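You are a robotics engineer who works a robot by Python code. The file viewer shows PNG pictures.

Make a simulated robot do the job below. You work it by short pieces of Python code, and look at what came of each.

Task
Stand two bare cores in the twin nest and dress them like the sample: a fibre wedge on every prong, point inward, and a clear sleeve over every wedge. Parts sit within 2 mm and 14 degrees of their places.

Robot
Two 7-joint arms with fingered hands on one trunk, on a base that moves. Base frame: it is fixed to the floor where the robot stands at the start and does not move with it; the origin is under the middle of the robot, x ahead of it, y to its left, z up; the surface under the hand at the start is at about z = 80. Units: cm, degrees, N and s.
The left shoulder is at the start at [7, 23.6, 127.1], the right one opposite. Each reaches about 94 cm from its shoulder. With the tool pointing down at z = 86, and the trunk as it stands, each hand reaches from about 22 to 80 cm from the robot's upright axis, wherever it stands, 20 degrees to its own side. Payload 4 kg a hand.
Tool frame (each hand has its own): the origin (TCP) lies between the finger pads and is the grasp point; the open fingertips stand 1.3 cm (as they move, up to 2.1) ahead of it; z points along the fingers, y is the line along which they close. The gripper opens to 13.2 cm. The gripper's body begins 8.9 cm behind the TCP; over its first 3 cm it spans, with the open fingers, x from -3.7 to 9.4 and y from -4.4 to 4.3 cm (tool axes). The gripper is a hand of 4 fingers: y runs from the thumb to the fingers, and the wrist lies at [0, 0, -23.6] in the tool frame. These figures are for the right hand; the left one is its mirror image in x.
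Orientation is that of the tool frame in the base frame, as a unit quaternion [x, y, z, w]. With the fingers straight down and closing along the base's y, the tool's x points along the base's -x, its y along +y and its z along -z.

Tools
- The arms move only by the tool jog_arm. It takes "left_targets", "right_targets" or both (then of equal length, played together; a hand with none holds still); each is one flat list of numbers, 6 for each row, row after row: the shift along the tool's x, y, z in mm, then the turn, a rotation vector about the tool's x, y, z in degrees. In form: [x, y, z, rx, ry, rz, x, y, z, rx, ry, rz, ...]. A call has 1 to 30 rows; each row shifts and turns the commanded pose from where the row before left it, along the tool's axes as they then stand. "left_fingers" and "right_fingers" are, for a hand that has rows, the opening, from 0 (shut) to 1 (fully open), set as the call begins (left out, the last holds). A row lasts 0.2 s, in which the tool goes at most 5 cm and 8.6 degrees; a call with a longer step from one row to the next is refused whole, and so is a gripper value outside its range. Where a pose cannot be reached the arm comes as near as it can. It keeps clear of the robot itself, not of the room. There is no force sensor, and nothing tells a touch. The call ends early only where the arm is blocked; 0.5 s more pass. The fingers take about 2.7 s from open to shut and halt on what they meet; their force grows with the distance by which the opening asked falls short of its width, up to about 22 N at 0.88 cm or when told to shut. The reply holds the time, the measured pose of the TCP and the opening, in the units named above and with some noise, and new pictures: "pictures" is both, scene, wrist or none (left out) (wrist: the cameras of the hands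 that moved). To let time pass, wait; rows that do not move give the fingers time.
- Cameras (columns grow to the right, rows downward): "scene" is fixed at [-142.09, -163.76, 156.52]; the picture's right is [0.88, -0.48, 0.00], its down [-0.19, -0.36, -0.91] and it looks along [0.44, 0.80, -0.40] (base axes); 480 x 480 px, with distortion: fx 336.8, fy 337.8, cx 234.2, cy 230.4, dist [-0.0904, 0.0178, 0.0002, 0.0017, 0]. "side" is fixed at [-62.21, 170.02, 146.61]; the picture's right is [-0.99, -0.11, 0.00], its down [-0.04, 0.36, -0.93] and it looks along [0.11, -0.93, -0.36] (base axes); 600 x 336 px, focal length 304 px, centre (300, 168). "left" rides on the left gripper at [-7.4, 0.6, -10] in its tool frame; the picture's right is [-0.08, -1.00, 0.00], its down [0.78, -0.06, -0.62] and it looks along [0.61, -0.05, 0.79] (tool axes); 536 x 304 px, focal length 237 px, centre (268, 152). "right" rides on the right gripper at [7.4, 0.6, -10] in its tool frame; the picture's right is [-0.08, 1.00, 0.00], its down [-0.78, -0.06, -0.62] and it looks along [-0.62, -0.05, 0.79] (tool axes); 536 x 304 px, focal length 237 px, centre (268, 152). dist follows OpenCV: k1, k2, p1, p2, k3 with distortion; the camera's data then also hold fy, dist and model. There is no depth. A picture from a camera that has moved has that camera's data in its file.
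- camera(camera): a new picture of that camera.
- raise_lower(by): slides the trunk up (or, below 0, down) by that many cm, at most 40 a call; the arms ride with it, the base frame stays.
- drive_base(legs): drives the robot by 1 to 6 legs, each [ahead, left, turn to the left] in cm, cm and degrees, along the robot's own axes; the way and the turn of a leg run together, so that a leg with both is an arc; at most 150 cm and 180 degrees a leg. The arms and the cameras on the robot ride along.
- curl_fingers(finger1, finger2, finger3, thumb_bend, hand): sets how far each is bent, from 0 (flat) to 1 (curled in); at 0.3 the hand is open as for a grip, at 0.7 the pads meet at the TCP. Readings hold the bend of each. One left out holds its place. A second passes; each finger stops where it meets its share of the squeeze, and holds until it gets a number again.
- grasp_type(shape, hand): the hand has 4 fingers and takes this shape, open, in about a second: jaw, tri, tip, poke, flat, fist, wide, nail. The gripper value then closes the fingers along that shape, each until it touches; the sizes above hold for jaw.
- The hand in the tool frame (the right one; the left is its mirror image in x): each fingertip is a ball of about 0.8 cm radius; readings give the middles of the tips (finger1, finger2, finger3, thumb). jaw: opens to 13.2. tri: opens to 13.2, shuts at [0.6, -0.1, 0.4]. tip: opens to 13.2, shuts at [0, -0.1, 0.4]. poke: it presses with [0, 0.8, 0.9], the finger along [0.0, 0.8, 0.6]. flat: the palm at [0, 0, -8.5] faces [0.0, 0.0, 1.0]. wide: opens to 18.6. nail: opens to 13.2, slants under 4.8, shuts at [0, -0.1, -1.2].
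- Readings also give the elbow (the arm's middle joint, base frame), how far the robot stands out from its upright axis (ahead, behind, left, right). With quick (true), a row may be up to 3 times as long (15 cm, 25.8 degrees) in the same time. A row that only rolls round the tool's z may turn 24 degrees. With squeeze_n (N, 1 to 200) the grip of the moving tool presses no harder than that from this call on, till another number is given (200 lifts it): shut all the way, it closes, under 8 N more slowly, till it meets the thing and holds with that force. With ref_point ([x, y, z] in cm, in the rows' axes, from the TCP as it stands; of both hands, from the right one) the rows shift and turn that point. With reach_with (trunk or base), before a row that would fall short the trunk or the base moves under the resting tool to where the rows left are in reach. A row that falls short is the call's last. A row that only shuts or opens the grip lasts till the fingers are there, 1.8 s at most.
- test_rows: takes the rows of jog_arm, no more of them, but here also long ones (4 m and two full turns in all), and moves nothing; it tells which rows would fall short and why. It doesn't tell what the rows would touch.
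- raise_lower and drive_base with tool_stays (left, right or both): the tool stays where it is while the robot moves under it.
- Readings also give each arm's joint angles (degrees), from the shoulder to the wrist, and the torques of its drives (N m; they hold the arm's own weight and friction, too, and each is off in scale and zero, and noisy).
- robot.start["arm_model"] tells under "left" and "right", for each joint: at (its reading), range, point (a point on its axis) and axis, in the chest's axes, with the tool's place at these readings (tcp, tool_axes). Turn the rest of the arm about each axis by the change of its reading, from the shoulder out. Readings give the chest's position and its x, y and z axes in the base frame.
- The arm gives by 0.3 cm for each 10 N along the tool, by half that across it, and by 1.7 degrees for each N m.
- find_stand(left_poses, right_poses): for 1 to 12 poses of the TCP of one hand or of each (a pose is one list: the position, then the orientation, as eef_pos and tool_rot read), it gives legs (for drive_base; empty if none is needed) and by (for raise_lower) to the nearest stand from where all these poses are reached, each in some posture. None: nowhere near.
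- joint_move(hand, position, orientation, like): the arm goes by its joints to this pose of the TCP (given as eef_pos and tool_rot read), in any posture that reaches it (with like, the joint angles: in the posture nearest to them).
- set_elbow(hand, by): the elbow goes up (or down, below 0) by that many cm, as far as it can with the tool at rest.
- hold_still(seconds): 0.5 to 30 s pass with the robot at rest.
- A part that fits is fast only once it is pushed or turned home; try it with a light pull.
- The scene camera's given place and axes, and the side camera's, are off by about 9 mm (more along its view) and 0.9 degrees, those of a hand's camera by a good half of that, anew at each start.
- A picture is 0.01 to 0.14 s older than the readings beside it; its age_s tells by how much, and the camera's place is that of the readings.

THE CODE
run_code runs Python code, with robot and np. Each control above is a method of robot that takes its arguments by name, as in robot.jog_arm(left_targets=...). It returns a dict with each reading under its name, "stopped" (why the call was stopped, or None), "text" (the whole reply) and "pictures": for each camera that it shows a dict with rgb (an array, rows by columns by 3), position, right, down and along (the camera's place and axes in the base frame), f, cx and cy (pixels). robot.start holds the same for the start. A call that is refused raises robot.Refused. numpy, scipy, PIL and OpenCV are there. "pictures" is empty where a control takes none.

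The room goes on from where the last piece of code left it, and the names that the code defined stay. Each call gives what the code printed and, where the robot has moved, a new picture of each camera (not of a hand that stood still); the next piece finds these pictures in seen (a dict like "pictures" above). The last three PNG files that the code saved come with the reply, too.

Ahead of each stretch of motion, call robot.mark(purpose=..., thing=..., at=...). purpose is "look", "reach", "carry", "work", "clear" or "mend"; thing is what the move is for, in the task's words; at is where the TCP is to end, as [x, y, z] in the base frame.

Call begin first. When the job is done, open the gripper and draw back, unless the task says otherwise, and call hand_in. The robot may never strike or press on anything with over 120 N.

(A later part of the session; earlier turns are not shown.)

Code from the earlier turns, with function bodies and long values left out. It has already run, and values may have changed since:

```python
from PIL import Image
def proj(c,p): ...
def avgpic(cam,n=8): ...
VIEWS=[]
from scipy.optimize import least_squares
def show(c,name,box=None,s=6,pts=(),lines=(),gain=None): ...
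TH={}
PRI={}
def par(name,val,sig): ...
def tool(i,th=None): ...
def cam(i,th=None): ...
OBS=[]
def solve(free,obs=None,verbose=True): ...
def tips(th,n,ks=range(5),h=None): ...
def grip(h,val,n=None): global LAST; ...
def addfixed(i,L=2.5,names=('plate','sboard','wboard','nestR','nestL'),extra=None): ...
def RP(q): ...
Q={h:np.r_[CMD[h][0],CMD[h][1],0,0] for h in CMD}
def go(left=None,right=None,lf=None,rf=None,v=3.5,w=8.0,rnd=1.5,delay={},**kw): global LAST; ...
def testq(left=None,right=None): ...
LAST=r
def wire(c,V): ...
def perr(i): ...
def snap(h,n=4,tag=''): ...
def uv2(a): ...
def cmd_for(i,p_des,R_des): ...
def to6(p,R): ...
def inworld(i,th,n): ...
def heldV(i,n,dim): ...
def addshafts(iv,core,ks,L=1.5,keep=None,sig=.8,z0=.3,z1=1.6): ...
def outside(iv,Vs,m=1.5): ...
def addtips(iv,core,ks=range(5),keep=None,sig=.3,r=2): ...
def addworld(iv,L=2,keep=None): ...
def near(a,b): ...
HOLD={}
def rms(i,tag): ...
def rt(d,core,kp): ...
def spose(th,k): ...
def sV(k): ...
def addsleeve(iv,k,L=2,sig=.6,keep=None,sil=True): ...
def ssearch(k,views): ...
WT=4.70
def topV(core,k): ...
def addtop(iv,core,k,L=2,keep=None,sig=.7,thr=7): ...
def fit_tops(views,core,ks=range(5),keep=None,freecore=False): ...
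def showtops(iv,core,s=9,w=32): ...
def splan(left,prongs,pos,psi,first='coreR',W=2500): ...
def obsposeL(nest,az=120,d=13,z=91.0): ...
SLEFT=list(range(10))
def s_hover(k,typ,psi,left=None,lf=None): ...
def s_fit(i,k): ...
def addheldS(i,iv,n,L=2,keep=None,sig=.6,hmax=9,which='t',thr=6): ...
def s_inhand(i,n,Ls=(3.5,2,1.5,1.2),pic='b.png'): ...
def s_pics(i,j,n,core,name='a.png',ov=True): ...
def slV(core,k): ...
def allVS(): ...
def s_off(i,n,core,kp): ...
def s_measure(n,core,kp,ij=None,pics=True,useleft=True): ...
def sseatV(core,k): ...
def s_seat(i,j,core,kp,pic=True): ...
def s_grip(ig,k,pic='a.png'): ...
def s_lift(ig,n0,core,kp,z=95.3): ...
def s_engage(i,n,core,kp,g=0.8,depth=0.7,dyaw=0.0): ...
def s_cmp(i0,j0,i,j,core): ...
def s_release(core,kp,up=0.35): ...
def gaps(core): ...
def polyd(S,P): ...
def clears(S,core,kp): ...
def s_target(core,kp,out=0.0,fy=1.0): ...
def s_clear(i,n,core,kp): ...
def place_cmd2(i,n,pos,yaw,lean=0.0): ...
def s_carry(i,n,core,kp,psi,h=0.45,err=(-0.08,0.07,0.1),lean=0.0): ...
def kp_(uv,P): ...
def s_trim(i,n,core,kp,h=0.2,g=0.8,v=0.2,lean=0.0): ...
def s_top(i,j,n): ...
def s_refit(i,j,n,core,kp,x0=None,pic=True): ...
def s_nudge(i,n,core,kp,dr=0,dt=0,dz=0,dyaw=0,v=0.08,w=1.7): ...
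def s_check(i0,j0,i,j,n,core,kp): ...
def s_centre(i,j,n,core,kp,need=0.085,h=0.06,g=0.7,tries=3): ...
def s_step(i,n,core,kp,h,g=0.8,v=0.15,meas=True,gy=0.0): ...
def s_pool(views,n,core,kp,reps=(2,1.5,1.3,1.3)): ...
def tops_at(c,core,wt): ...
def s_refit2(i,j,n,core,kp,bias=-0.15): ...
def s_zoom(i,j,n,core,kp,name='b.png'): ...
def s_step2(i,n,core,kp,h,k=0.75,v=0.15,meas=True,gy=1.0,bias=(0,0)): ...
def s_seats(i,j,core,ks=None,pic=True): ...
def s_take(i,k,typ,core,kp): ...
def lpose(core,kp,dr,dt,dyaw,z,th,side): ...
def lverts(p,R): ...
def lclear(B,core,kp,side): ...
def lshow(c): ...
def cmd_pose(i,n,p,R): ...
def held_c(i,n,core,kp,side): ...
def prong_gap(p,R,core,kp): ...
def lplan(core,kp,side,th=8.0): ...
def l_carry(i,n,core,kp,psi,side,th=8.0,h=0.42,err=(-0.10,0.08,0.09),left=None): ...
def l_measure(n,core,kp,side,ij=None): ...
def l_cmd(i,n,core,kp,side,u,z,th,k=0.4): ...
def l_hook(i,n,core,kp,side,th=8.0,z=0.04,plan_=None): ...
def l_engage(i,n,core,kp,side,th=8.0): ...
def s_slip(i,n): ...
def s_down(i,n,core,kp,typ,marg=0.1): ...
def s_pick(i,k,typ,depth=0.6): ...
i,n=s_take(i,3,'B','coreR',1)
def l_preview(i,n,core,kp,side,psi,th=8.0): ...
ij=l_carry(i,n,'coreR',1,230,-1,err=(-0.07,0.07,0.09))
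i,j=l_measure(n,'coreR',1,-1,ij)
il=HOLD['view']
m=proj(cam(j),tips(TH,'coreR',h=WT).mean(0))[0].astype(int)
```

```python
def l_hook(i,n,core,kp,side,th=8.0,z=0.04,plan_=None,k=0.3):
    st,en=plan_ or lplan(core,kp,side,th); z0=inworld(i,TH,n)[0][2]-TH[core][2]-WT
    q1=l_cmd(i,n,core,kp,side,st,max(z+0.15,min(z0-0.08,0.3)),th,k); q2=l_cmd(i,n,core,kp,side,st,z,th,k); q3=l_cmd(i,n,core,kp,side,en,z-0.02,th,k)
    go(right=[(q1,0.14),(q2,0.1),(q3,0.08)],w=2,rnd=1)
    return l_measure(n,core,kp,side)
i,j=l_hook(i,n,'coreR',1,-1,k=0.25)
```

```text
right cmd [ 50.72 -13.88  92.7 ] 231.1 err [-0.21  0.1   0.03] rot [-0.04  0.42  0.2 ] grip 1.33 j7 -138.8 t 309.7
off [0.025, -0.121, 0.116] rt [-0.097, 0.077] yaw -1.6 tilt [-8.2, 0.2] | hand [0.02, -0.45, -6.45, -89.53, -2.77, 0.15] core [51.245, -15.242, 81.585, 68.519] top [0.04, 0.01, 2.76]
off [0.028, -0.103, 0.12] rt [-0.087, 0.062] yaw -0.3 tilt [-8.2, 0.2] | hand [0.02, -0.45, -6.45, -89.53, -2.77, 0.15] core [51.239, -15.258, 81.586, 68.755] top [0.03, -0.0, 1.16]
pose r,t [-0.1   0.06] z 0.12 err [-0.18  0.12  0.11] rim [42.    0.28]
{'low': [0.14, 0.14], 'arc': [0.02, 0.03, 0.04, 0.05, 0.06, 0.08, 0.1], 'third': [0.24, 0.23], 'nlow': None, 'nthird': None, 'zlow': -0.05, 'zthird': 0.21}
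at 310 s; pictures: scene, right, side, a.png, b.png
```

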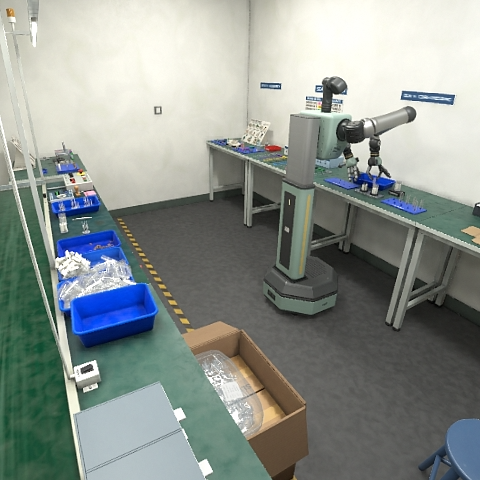

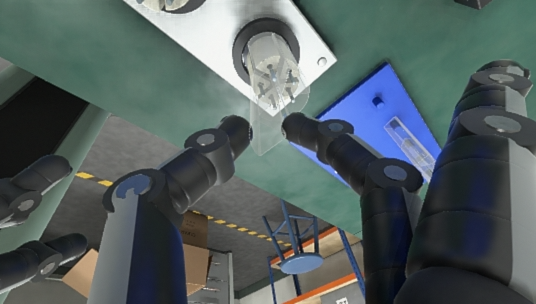

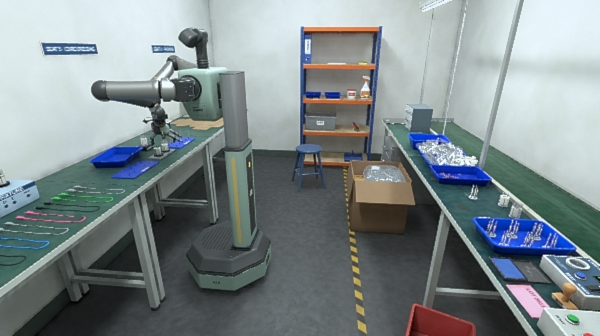

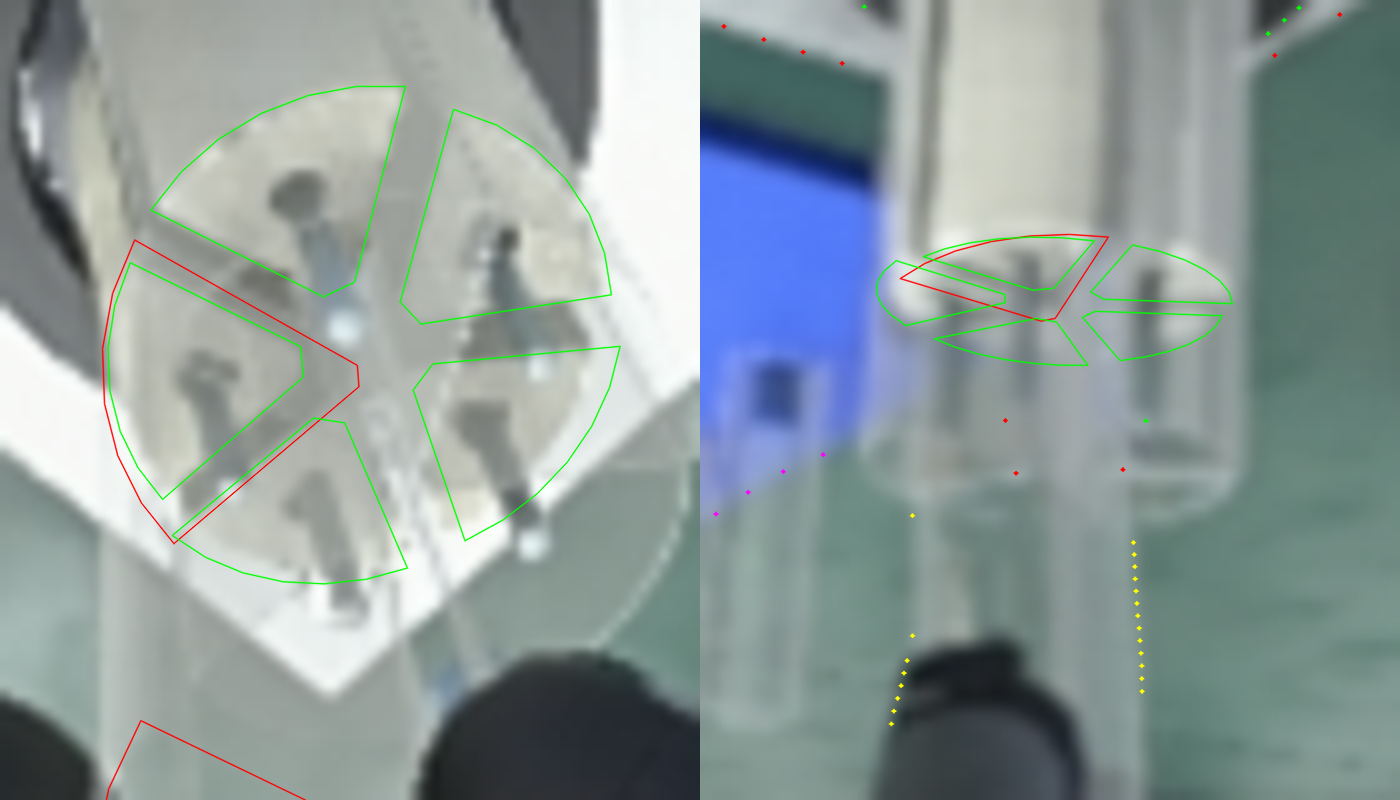

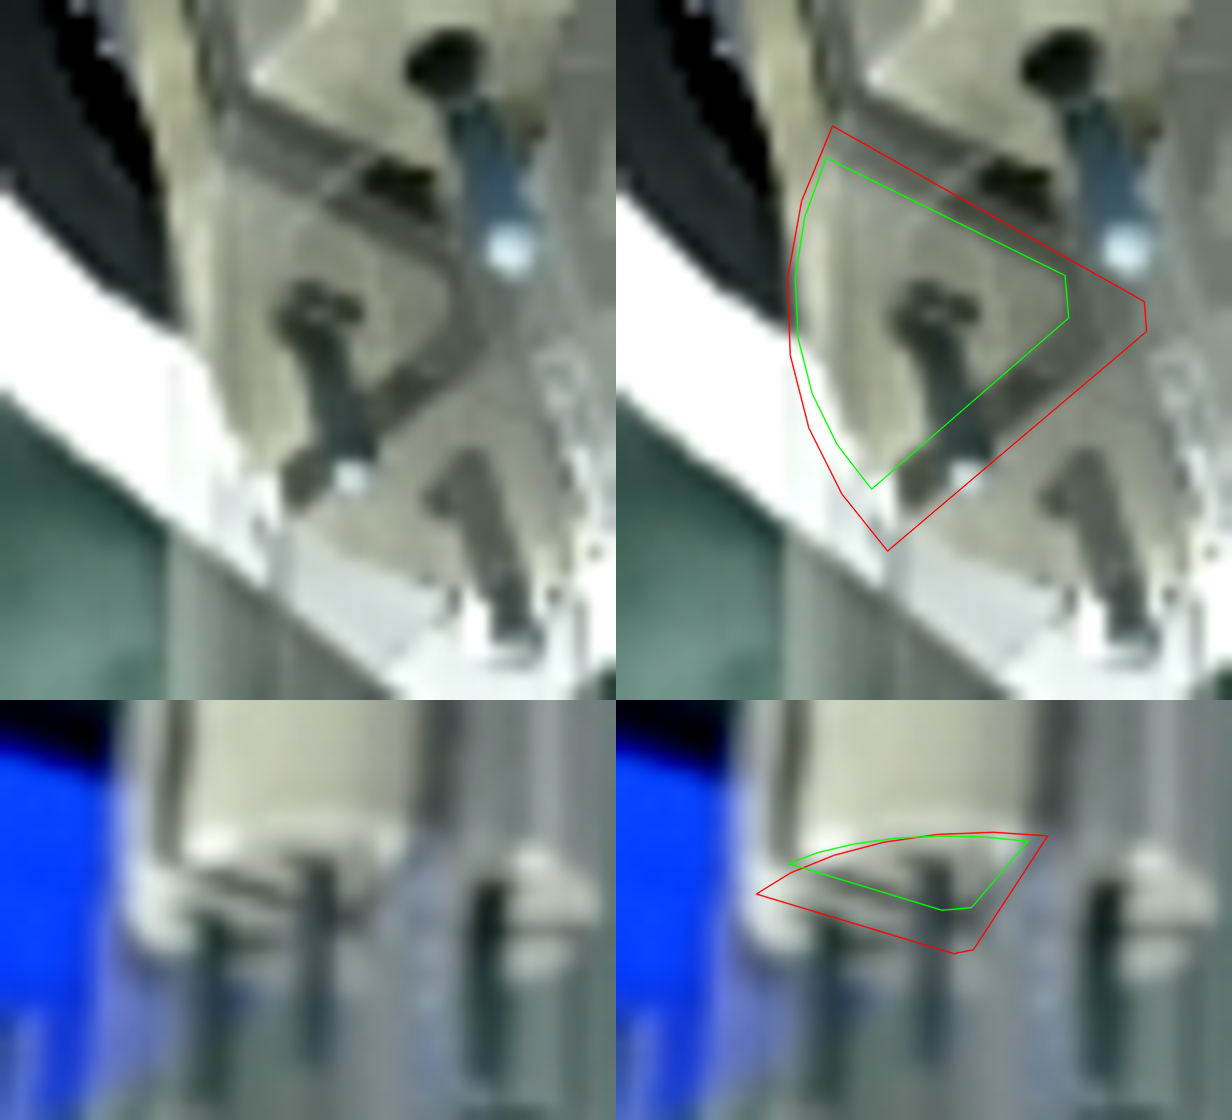

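```python
def l_engage(i,n,core,kp,side,th=8.0,dr=0.0,dt=0.0):
    p,R=inworld(i,TH,n); d=p-tips(TH,core,[kp],h=WT)[0]; u=rt(d,core,kp); a=TH[core][3]+72*kp; dy=(to6(p,R)[3]-a+180)%360-180
    q0=Q['right'].copy(); q0[:2]+=dr*uv2(a)+dt*uv2(a+90); q0[2]-=0.08; q1=q0.copy(); q1[2]=Q['right'][2]-d[2]-0.3
    q2=l_cmd(i,n,core,kp,side,(u[0]*.6,u[1]*.6,dy*.6),-0.6,th*.5,0.25); q3=l_cmd(i,n,core,kp,side,(0,0,0),-1.0,0,0.25)
    go(right=[(q0,0.1),(q1,0.13),(q2,0.3),(q3,0.35)],w=2.2,rnd=1)
    i2,j2=snap('right'),snap('left'); sl=s_slip(i2,n); s_cmp(i,i+1,i2,j2,core)
    return i2,j2,sl
i,j,sl=l_engage(i,n,'coreR',1,-1,dr=0.035)
```

```text
right cmd [ 50.64 -14.69  91.65] 230.1 err [-0.26 -0.05 -0.14] rot [-0.28  0.1   0.32] grip 1.33 j7 -142.8 t 312.2
rim residual 54 [0.72 1.64]
at 313 s; pictures: scene, right, side, c.png
```

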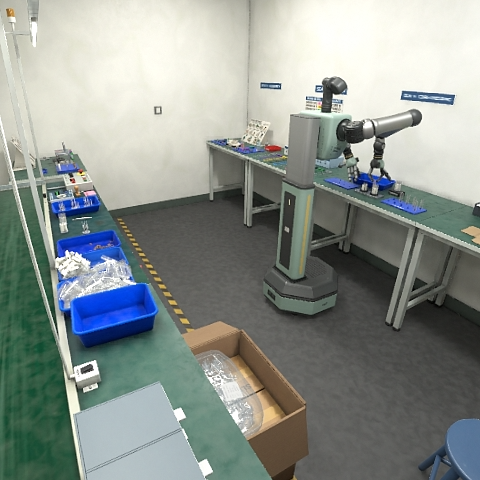

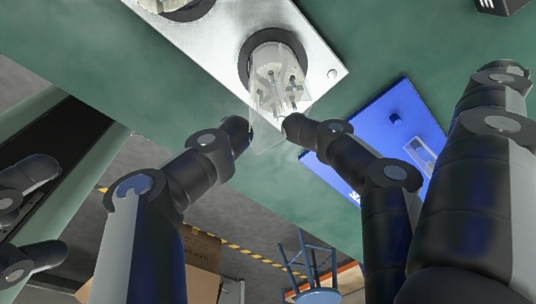

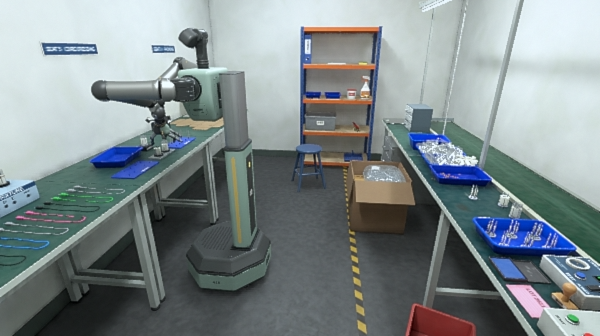

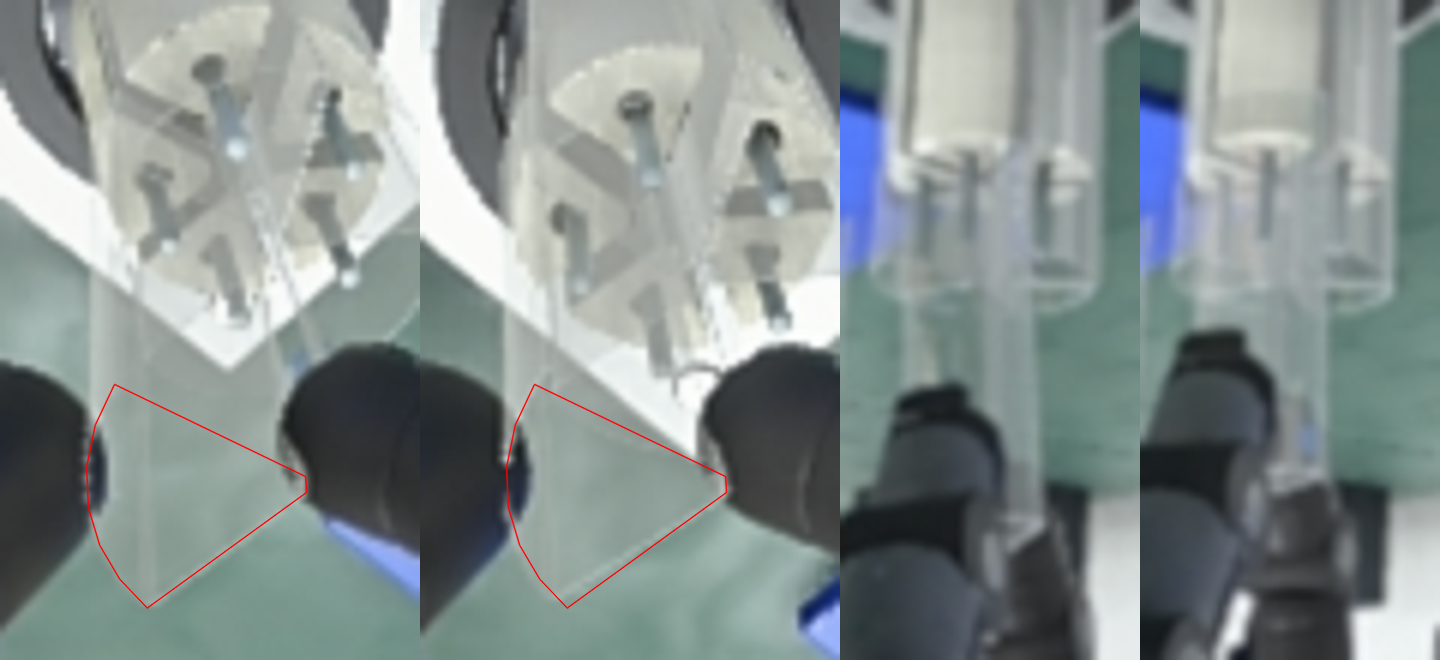

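```python
VIEWS[i]['rgb']=avgpic('right',12)[0]['rgb']; VIEWS[j]['rgb']=avgpic('left',12)[0]['rgb']
n2=s_refit(i,j,n,'coreR',1,pic=False); perr(i)
m=proj(cam(j),tips(TH,'coreR',h=WT).mean(0))[0].astype(int)
Image.fromarray(np.hstack([show(cam(v),None,(m[0]-24,m[1]-45,m[0]+24,m[1]+28),12,gain=(80,250)) for v in (j-2,j)])).save('c.png')
Image.fromarray(np.hstack([show(cam(i),None,(235,60,305,165),9,gain=(90,240),lines=L) for L in ([],[wire(cam(i),heldV(i,n2,'sdim')(TH))[:2],[wire(cam(i),topV('coreR',k)(TH))[1] for k in range(5)]])])).save('b.png')
```

```text
h34_ [ -0.16  -0.5   -6.18 -94.66  -3.43  -0.51] was [  0.02  -0.45  -6.45 -89.53  -2.77   0.15] +- [0.06 0.02 0.03 0.5  0.15 0.53] [(254, 'h34_r', [53.0, 0.37]), (254, 'h34_e', [77.0, 0.42]), (255, 'h34_e', [20.0, 0.55])]
(array([ 0.06,  0.08, -0.89]), np.float64(-6.29532820254019), array([-0.27,  0.58]))
254 right cmd [-0.19  0.02 -0.04] read [0.07 0.07 0.09] campl [ 0.01  0.1  -0.05] rot [-0.29  0.07  0.14]
at 313 s; pictures: c.png, b.png
```

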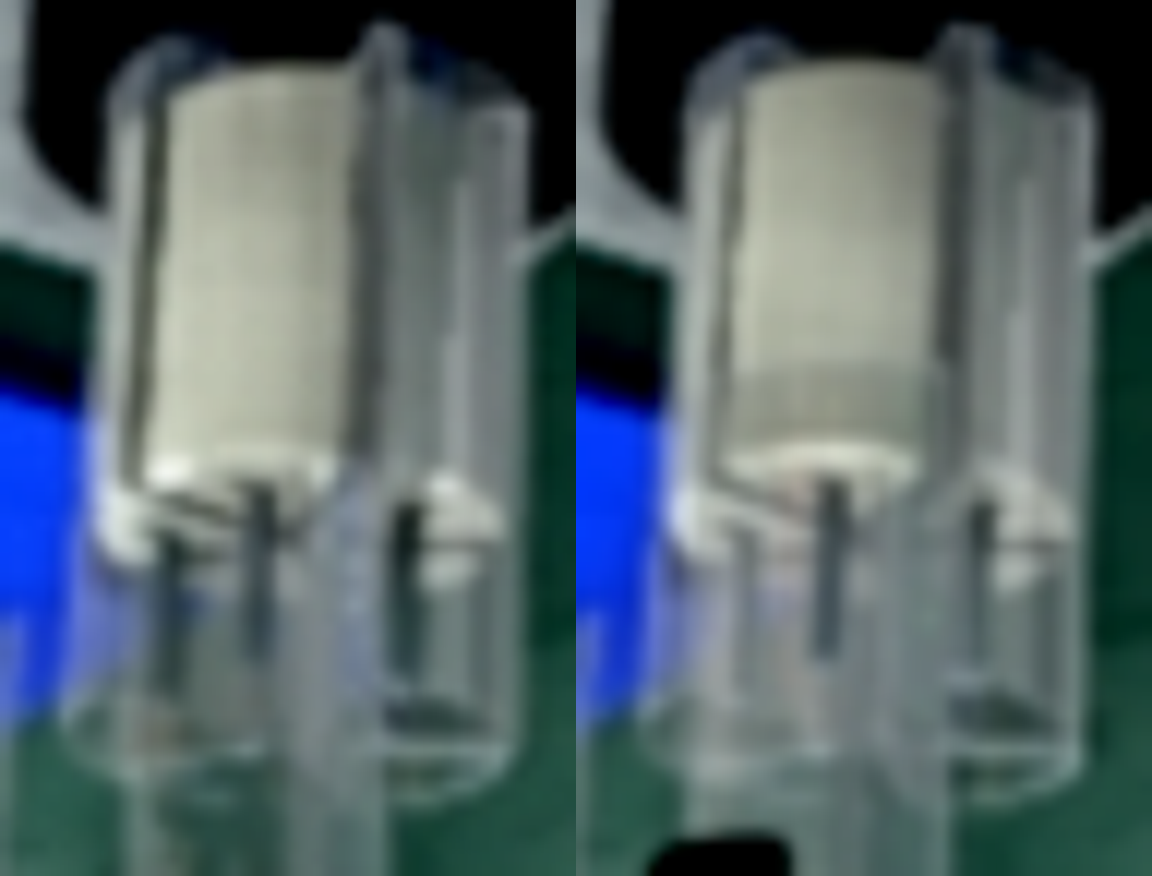

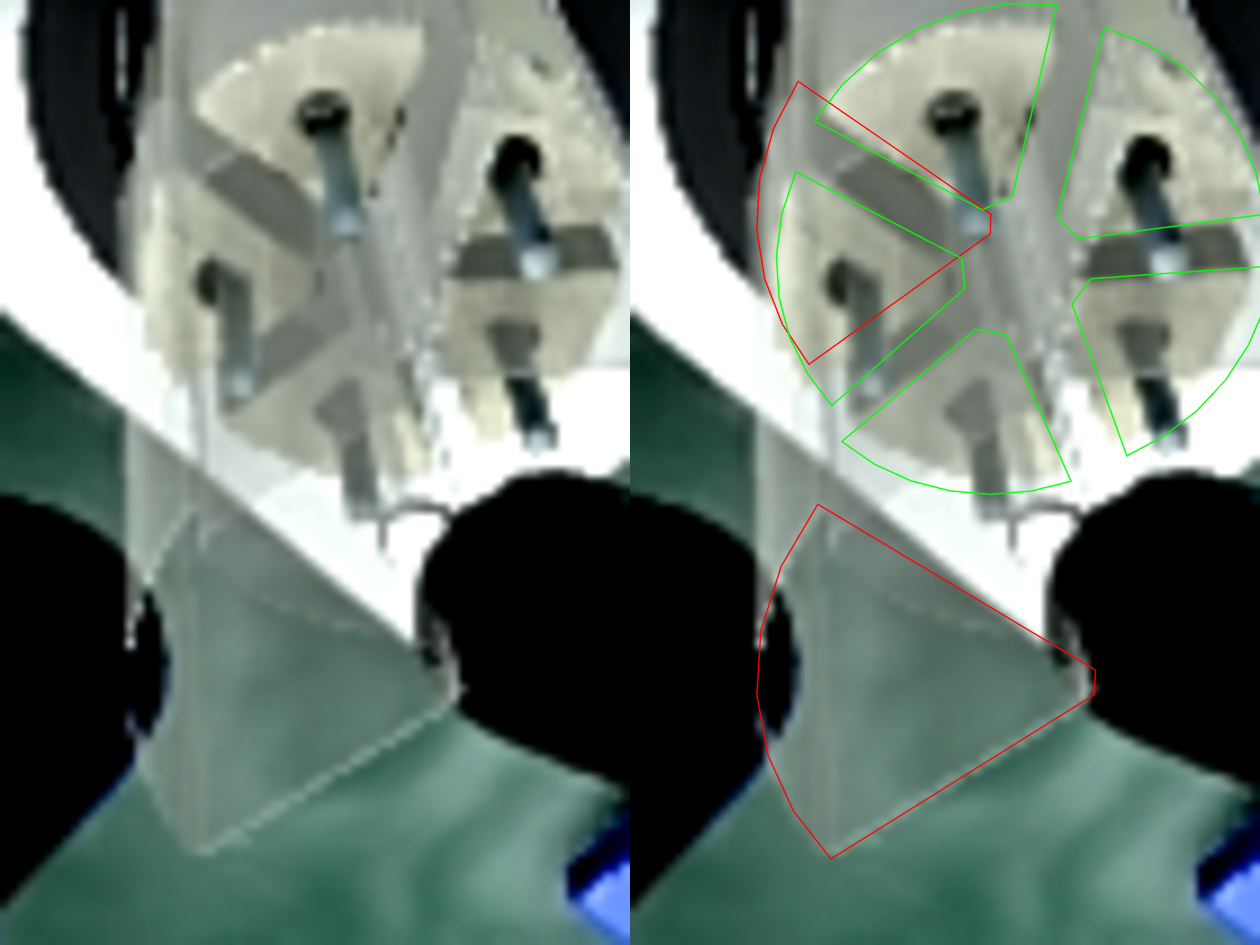

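```python
n=n2
q=Q['right'].copy(); q[3]+=4.0; q[2]-=0.5; q2=q.copy(); q2[2]=Q['right'][2]-1.7
go(right=[(q,0.3),(q2,0.55)],w=2.5,rnd=1)
i,j=s_release('coreR',1); s_seat(i,j,'coreR',1,pic=False); s_seats(i,j,'coreR')
```

```text
right cmd [ 50.64 -14.69  89.95] 234.1 err [-0.22 -0.16  0.05] rot [-0.26  0.19 -0.15] grip 1.33 j7 -147.1 t 313.9
right cmd [ 50.64 -14.69  90.3 ] 234.1 err [-0.21  0.01  0.06] rot [-0.2   0.09 -0.14] grip 2.72 j7 -147.0 t 316.4
core [51.206, -15.229, 81.59, 67.781] seat [-0.03, 0.01, 0.04, -2.47, -0.33, -0.21] +- [0.07, 0.07, 0.02, 0.76, 0.64, 0.61] top z 88.20 (42, 0.45007172285581243) (22, 0.4052263012738101)
[[0.14, -0.02, 0.97], [0.09, -0.04, -1.74], [0.13, -0.08, -0.74], [0.14, 0.05, -1.74], [0.12, -0.02, 1.68]]
ucoreR4 [-0.05, -0.04, 0.05, -1.47, -0.27, -0.32] top z 88.21 [36.    0.46] [25.    0.39]
ucoreR2 [-0.01, 0.02, -0.02, -2.36, 0.67, -0.4] top z 88.14 [51.    0.35] [13.    0.59]
ucoreR0 [-0.06, -0.03, 0.04, -3.46, 0.35, -0.04] top z 88.20 [50.    0.43] [29.    0.26]
ucoreR3 [-0.04, -0.04, 0.05, -1.8, 0.14, -0.63] top z 88.20 [20.    0.23] [12.    0.45]
ucoreR1 [-0.03, 0.01, 0.04, -2.6, -0.32, -0.19] top z 88.20 [42.    0.46] [22.    0.41]
at 316 s; pictures: scene, right, side, b.png, c.png
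```

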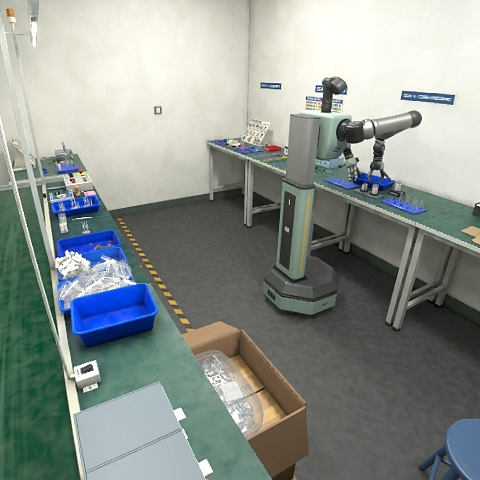

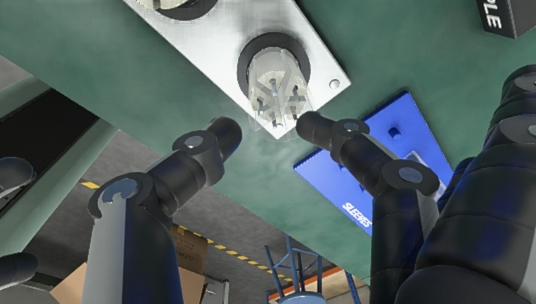

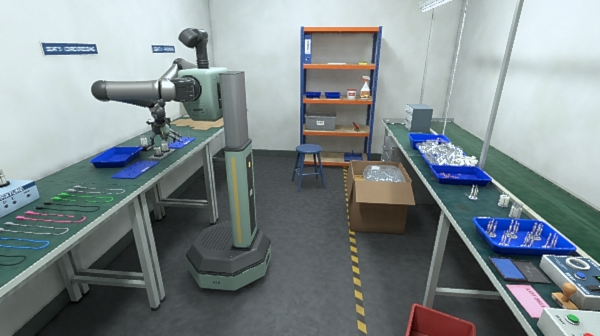

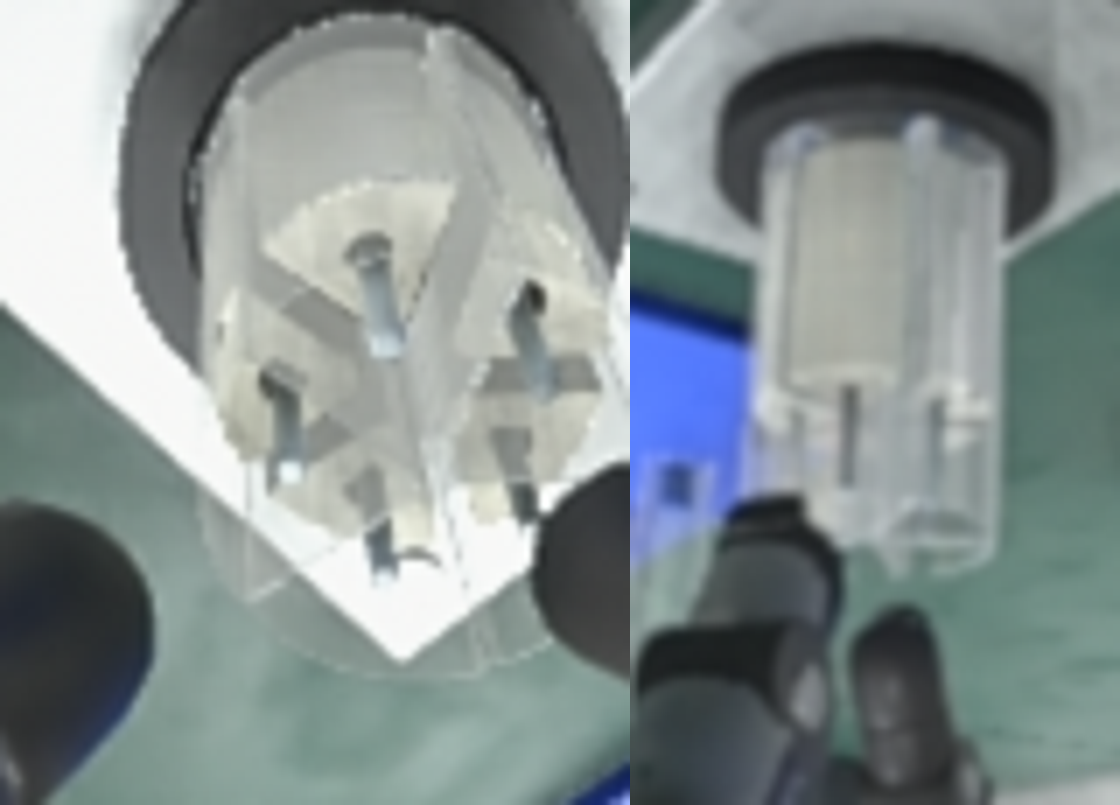

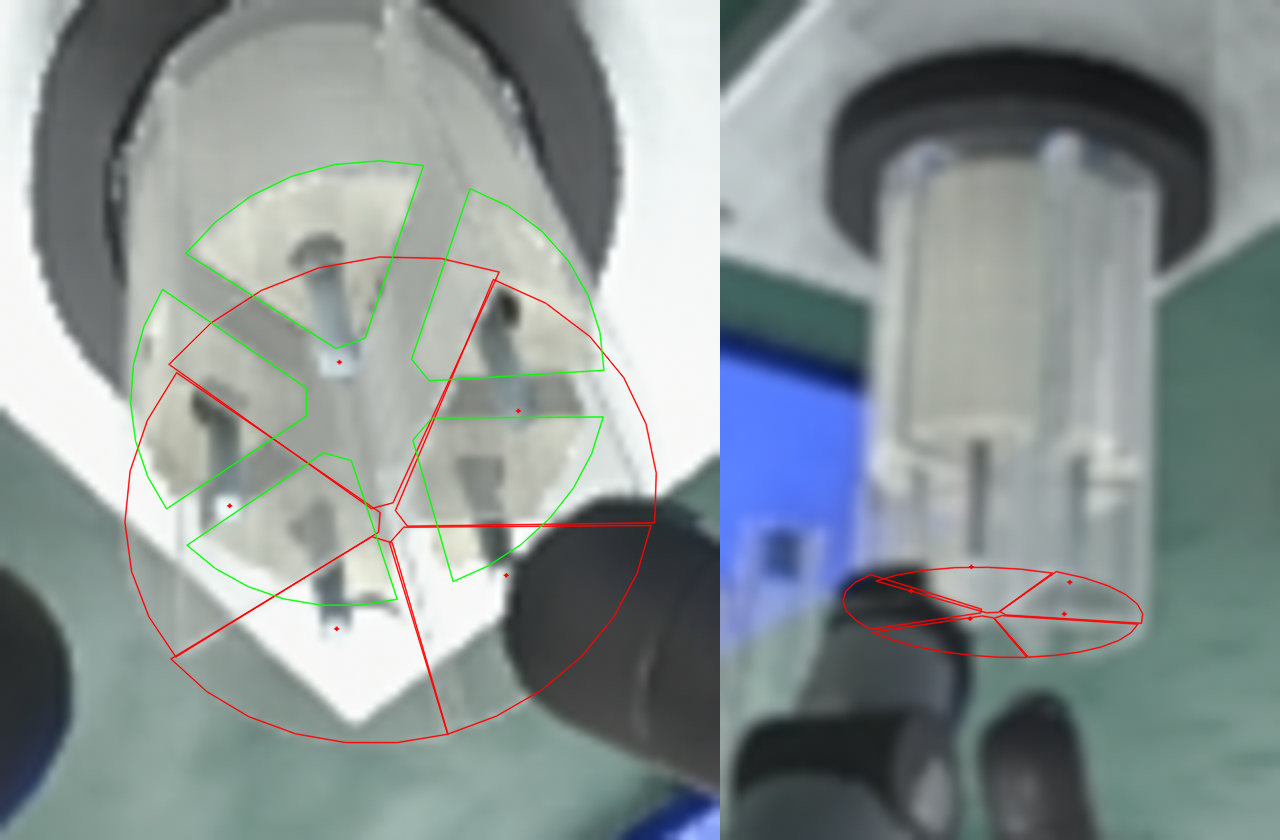

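```python
i=s_hover(9,'B',202,left=[obsposeL('nestL')])
j=snap('left',8); m=proj(cam(j),tips(TH,'coreR',h=WT).mean(0))[0].astype(int)
show(cam(j),'b.png',(170,50,350,230),6);
```

```text
left cmd [44.57  5.08 91.  ] 120.0 err [-0.17 -0.08  0.18] rot [0.32 0.24 0.01] grip 10.55 j7 21.2 t 320.4
right cmd [ 56.88 -48.28  89.4 ] 201.6 err [-0.06 -0.03 -0.13] rot [-0.14  0.28  0.33] grip 2.74 j7 -172.3 t 320.4
s 9 [ 56.77 -48.24 113.41] (38, 0.30398919726374196) (101, 0.45240997775497027)
258 right cmd [ 0.1  -0.14 -0.09] read [ 0.16 -0.12  0.04] campl [ 0.23 -0.16 -0.06] rot [-0.11  0.34  0.19]
at 320 s; pictures: scene, right, left, side, a.png, b.png
```

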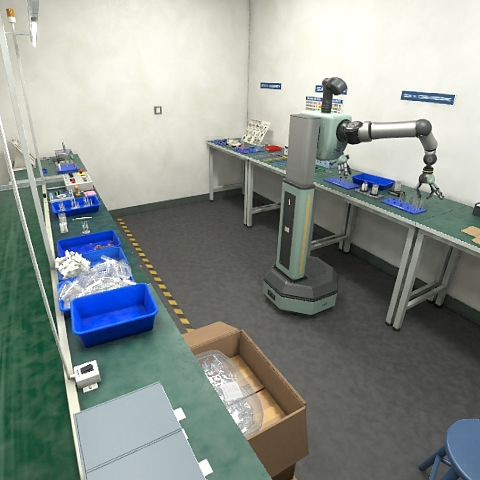

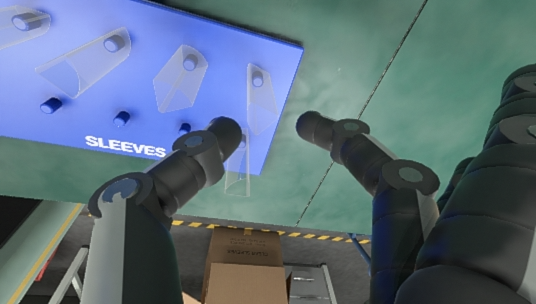

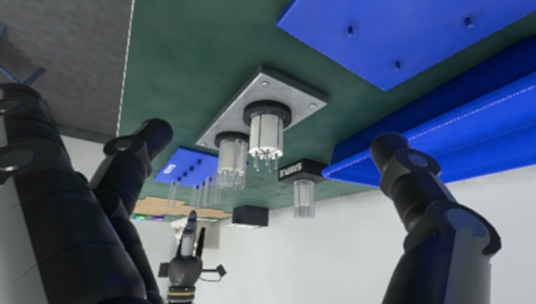

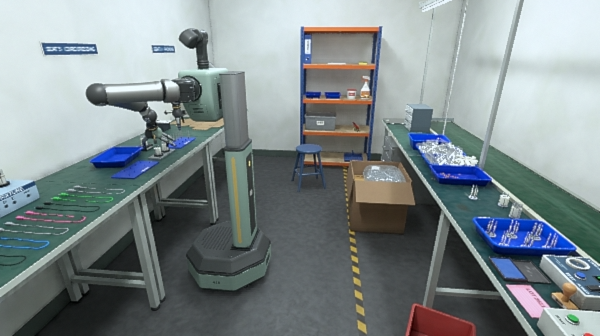

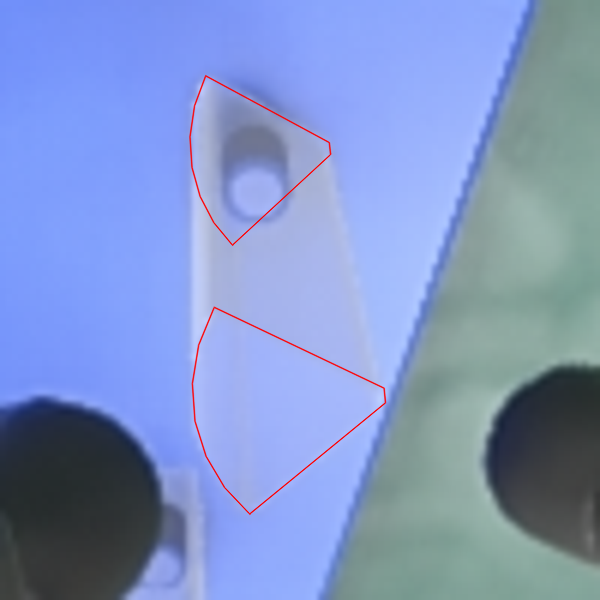

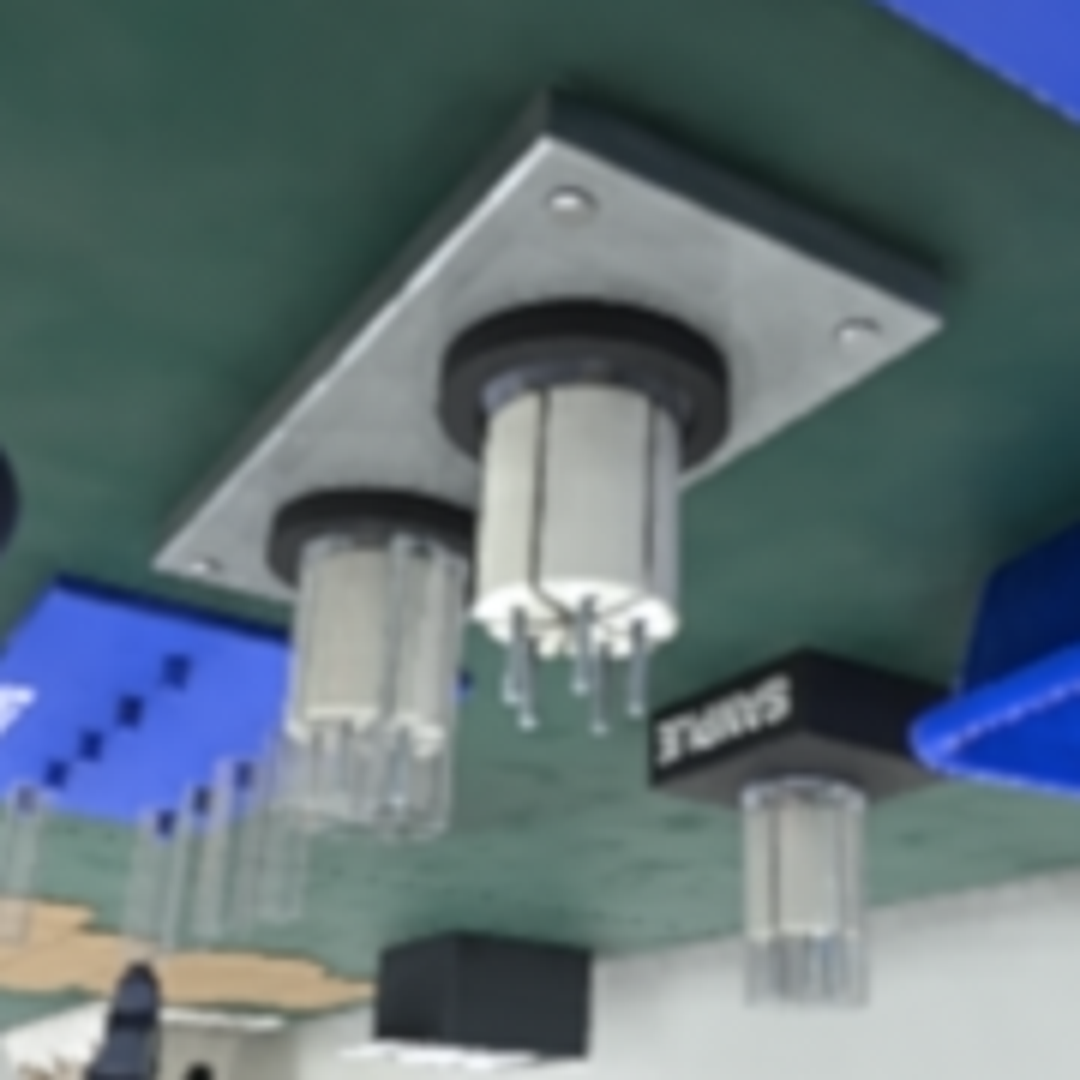

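```python
jL=j
i,n=s_take(i,9,'B','coreL',1)
vs=[v for v in (195,201,217,233,237,239,241,243,245,246) if VIEWS[v]['hand']=='right']; print(vs,[np.round(proj(cam(v),tips(TH,'coreL',h=WT).mean(0))[0]).tolist() for v in vs])
```

```text
right cmd [ 56.79 -48.27  87.23] 203.2 err [-0.31 -0.03 -0.25] rot [ 0.07  0.15 -0.01] grip 2.74 j7 -172.3 t 321.5
right cmd [ 56.79 -48.27  87.23] 203.2 err [-0.15  0.09 -0.1 ] rot [ 0.07  0.15 -0.01] grip 1.72 j7 -172.3 t 322.7
[0.01, 1.4, 0.56] [0.04, -1.95, 0.25] None
260 right cmd [-0.02 -0.01 -0.15] read [ 0.13 -0.11 -0.05] campl [0.28 0.04 0.02] rot [ 0.03  0.2  -0.08]
expected [0.004, -0.485, -6.345, -89.724, -3.928, -0.189]
in hand h35_ [0.038, -0.434, -6.406, -90.102, -1.669, 0.643] +- [0.018, 0.008, 0.04, 0.533, 0.112, 0.235] (39, 0.32098313926989275) (121, 0.34731983284197493)
right cmd [ 56.79 -48.27  95.3 ] 203.2 err [-0.07  0.09  0.26] rot [ 0.07  0.15 -0.01] grip 1.72 j7 -172.5 t 324.3
in hand h36_ [0.254, -0.46, -6.377, -90.549, -2.154, -1.735] +- [0.042, 0.009, 0.031, 0.541, 0.109, 0.404] (47, 0.32662019272401904) (95, 0.32957472881788047)
in hand h36_ [0.263, -0.458, -6.337, -90.39, -2.161, -2.102] +- [0.041, 0.009, 0.004, 0.518, 0.104, 0.369] (49, 0.33492102784135175) (95, 0.34308017412358305)
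[195, 201, 217, 233, 237, 245] [[171.0, 127.0], [166.0, 130.0], [167.0, 139.0], [151.0, 114.0], [5.0, 208.0], [94.0, 89.0]]
at 324 s; pictures: scene, right, side, b.png
```

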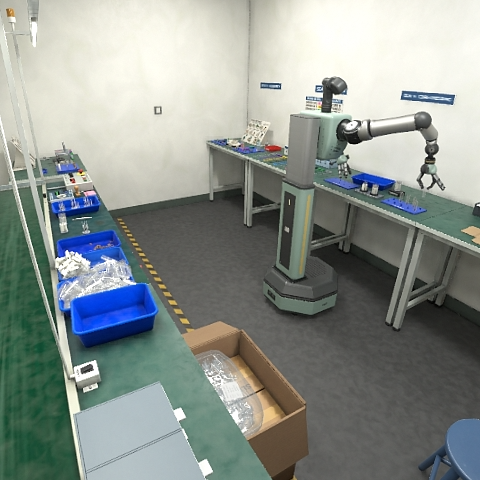

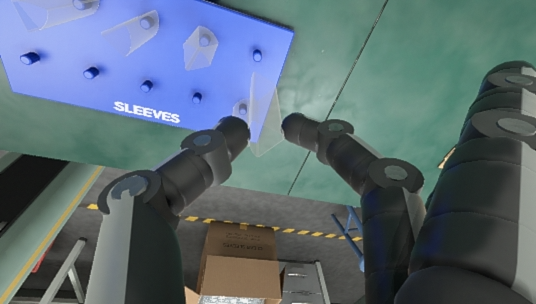

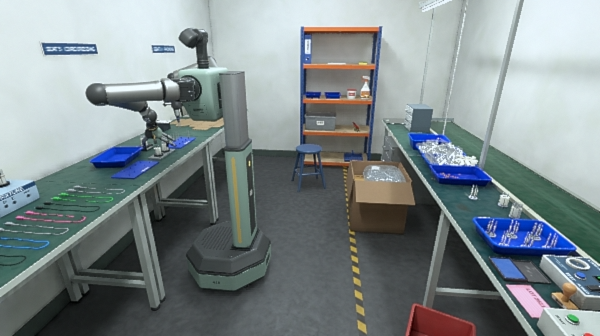

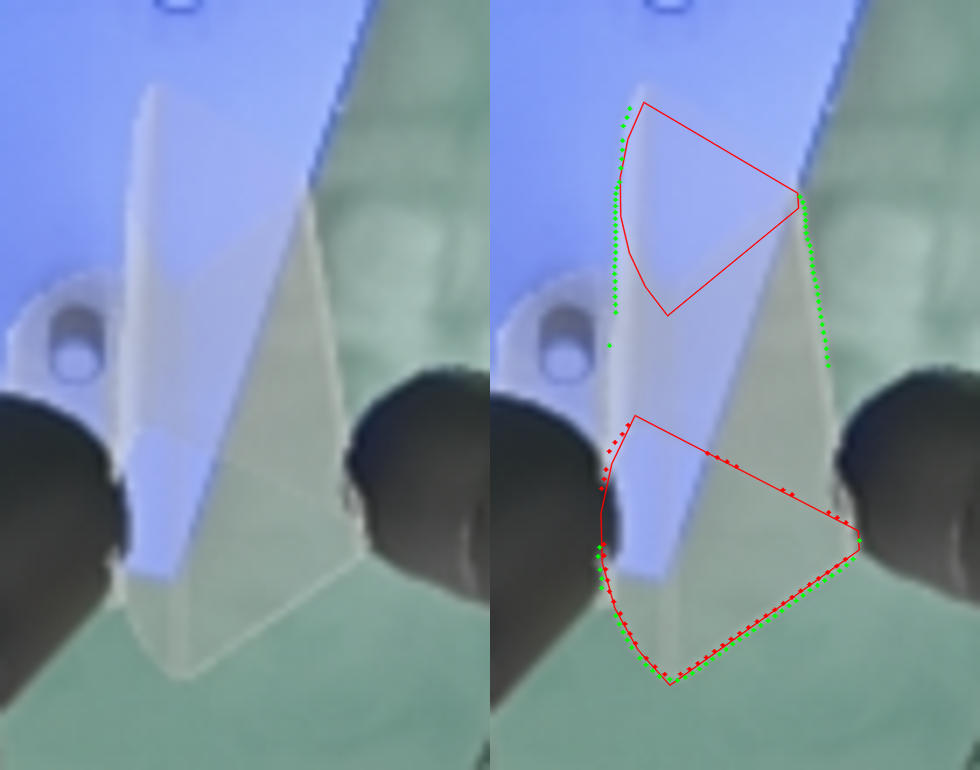

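```python
VIEWS[i]['rgb']=avgpic('right',20)[0]['rgb']
def s_inhand(i,n,Ls=(3.5,2,1.5,1.2),pic='b.png',thr=3.0):
    def kp(uv,P):
        p,R=inworld(i,TH,n); h=(P-p)@R[:,2]
        return (h<4.0)|(h>6.5)
    for L in Ls:
        addheldS(i,i,n,L,keep=kp,thr=thr)
        s=solve([n],obs=[o for o in OBS if o['view']==i and o['tag'].startswith(n)],verbose=False)
    print('in hand',n,np.round(TH[n],3).tolist(),'+-',np.round(s[n],3).tolist(),rms(i,n+'r'),rms(i,n+'e'))
    if pic:
        V=heldV(i,n,'sdim')(TH)
        im=np.hstack([show(cam(i),None,(232,60,302,170),7),show(cam(i),None,(232,60,302,170),7,pts=[o['e'] for o in OBS if o['view']==i and o['tag'].startswith(n)],lines=[wire(cam(i),V)[:2]])])
        Image.fromarray(im).save(pic)
par(n,[0.03,-0.46,-6.335,-90.3,-2.1,0.3],np.array([.1,.3,.004,8,4,1.5])); s_inhand(i,n,Ls=(2,1.5,1.2),thr=2)
vs=[195,201,217,233,245]; core='coreL'; tn=['tcoreL%d'%k for k in range(5)]
for L in (3,2,1.5): addworld(jL,L,outside(jL,allVS())); solve(['v%d'%jL],obs=[o for o in OBS if o['view']==jL],verbose=False)
PRI[core]=(TH[core].copy(),np.array([.05,.05,.01,2]))
for t in tn: PRI[t]=(TH[t].copy(),np.array([.05,.05,4]))
for L in (2,1.5,1.3):
    addtips(jL,core); addshafts(jL,core,range(5),L=1,z0=.2,z1=.9)
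    for v in vs:
        addshafts(v,core,range(5),L=L,z0=.3,z1=1.3)
        for k in range(5): addtop(v,core,k,L,thr=6)
    solve([core]+tn,obs=[o for o in OBS if o['view'] in vs+[jL] and 'coreL' in o['tag']],verbose=False)
print(TH[core],[np.round(TH[t],2).tolist() for t in tn],gaps('coreL'))
Image.fromarray(np.hstack([showtops(v,'coreL',s=7,w=34) for v in (195,233,245)])).save('a.png')
```

```text
in hand h36_ [0.011, -0.426, -6.335, -90.047, -1.84, 0.243] +- [0.013, 0.009, 0.004, 0.519, 0.109, 0.139] (45, 0.42366111421963515) (119, 0.4385379851354443)
[51.09 -6.18 81.58 42.4 ] [[0.05, 0.02, 1.92], [0.03, -0.05, 3.73], [0.02, -0.02, -4.16], [0.0, 0.04, -3.96], [0.06, 0.02, -10.14]] [[0.28, 0.24], [0.19, 0.38], [0.33, 0.33], [0.19, 0.34], [0.5, 0.21]]
at 324 s; pictures: b.png, a.png
```

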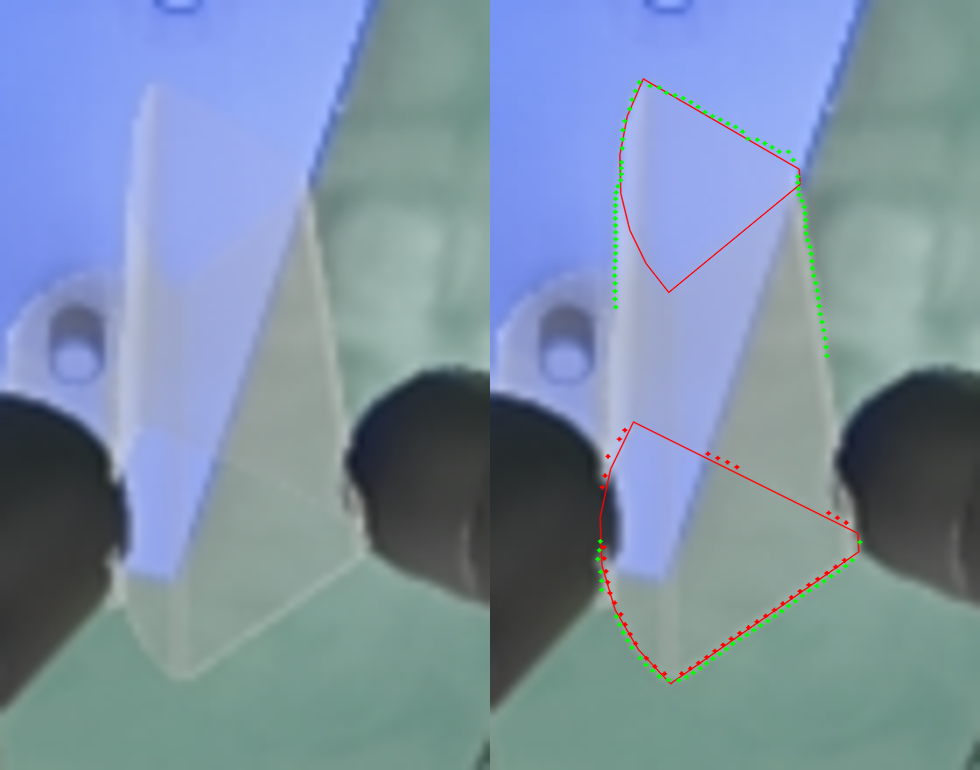

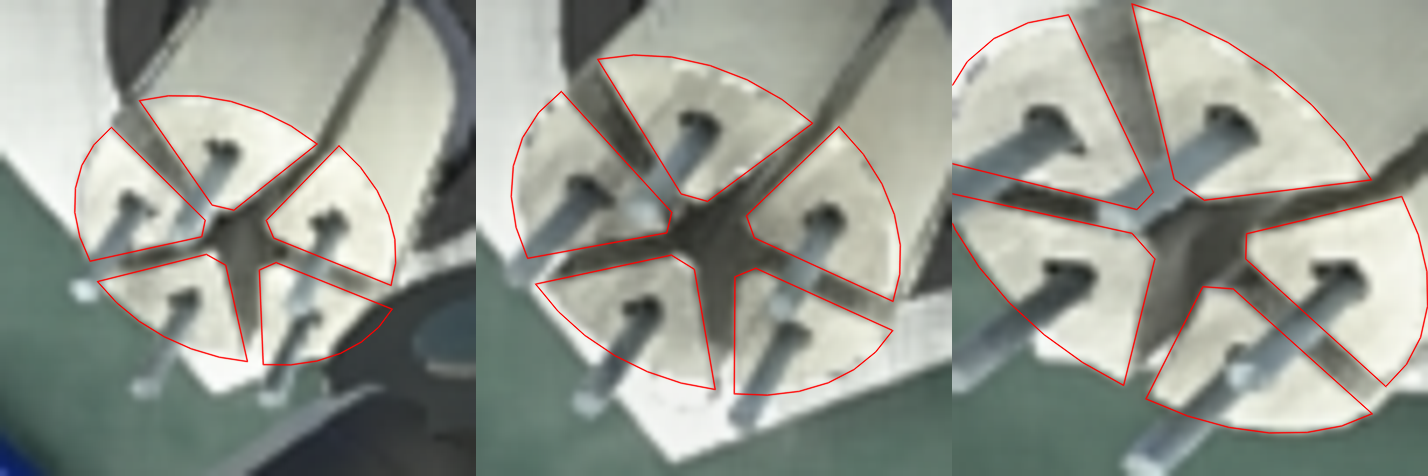

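```python
def lsolve(core,kp,side,dy,f,th=8.0):
    return (*least_squares(lambda u:f(lclear(lverts(*lpose(core,kp,u[0],u[1],dy,0,th,side)),core,kp,side)),[0.05,0]).x,dy)
l_preview(i,n,'coreL',1,-1,204)
ij=l_carry(i,n,'coreL',1,204,-1,err=(-0.12,0.07,0.07)); i,j=l_measure(n,'coreL',1,-1,ij); print(np.round(lplan('coreL',1,-1),2),gaps('coreL'))
```

```text
[ 0.03 -0.05  3.73] [51.09 -6.18 81.58 42.4 ]
[ 0.09 -0.08  1.12] [-0.13 -0.02  0.56]
{'low': [0.08, 0.14], 'arc': [0.21, 0.22, 0.23, 0.24, 0.25, 0.25, 0.25], 'third': [0.07, 0.01], 'nlow': [0.16, 0.14], 'nthird': [0.31, 0.18], 'zlow': -0.13, 'zthird': 0.12}
prong 0.12
{'low': [0.15, 0.23], 'arc': [-0.01, -0.01, 0.01, 0.03, 0.05, 0.07, 0.09], 'third': [0.25, 0.17], 'nlow': [0.08, 0.05], 'nthird': [0.13, 0.01], 'zlow': -0.12, 'zthird': 0.12}
prong 0.29
[ 51.3   -4.7   92.41 205.14  -7.    -6.33] every row is in reach
right cmd [51.28 -4.47 92.93] 205.7 err [-0.26  0.09 -0.07] rot [-0.21  0.09 -0.09] grip 1.72 j7 -112.2 t 329.7
off [-0.057, 0.142, 0.323] rt [0.153, -0.006] yaw -1.5 tilt [-7.3, 3.7] | hand [0.01, -0.44, -6.33, -90.86, -2.03, -0.05] core [51.09, -6.206, 81.581, 41.93] top [0.03, -0.06, 3.22]
off [-0.058, 0.147, 0.321] rt [0.157, -0.006] yaw -1.5 tilt [-7.3, 3.7] | hand [0.01, -0.44, -6.33, -90.86, -2.03, -0.05] core [51.085, -6.215, 81.579, 41.531] top [0.03, -0.06, 3.65]
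pose r,t [ 0.16 -0.07] z 0.32 err [-0.15  0.12 -0.04] rim [61.    0.34]
{'low': [0.02, 0.08], 'arc': [0.26, 0.28, 0.3, 0.31, 0.32, 0.32, 0.32], 'third': [0.05, -0.02], 'nlow': [0.21, 0.18], 'nthird': [0.36, 0.24], 'zlow': 0.15, 'zthird': 0.41}
[[ 0.1  -0.08  1.1 ]
 [-0.13 -0.03  0.55]] [[0.26, 0.23], [0.22, 0.4], [0.34, 0.31], [0.16, 0.33], [0.46, 0.17]]
at 330 s; pictures: scene, right, side, a.png, b.png
```

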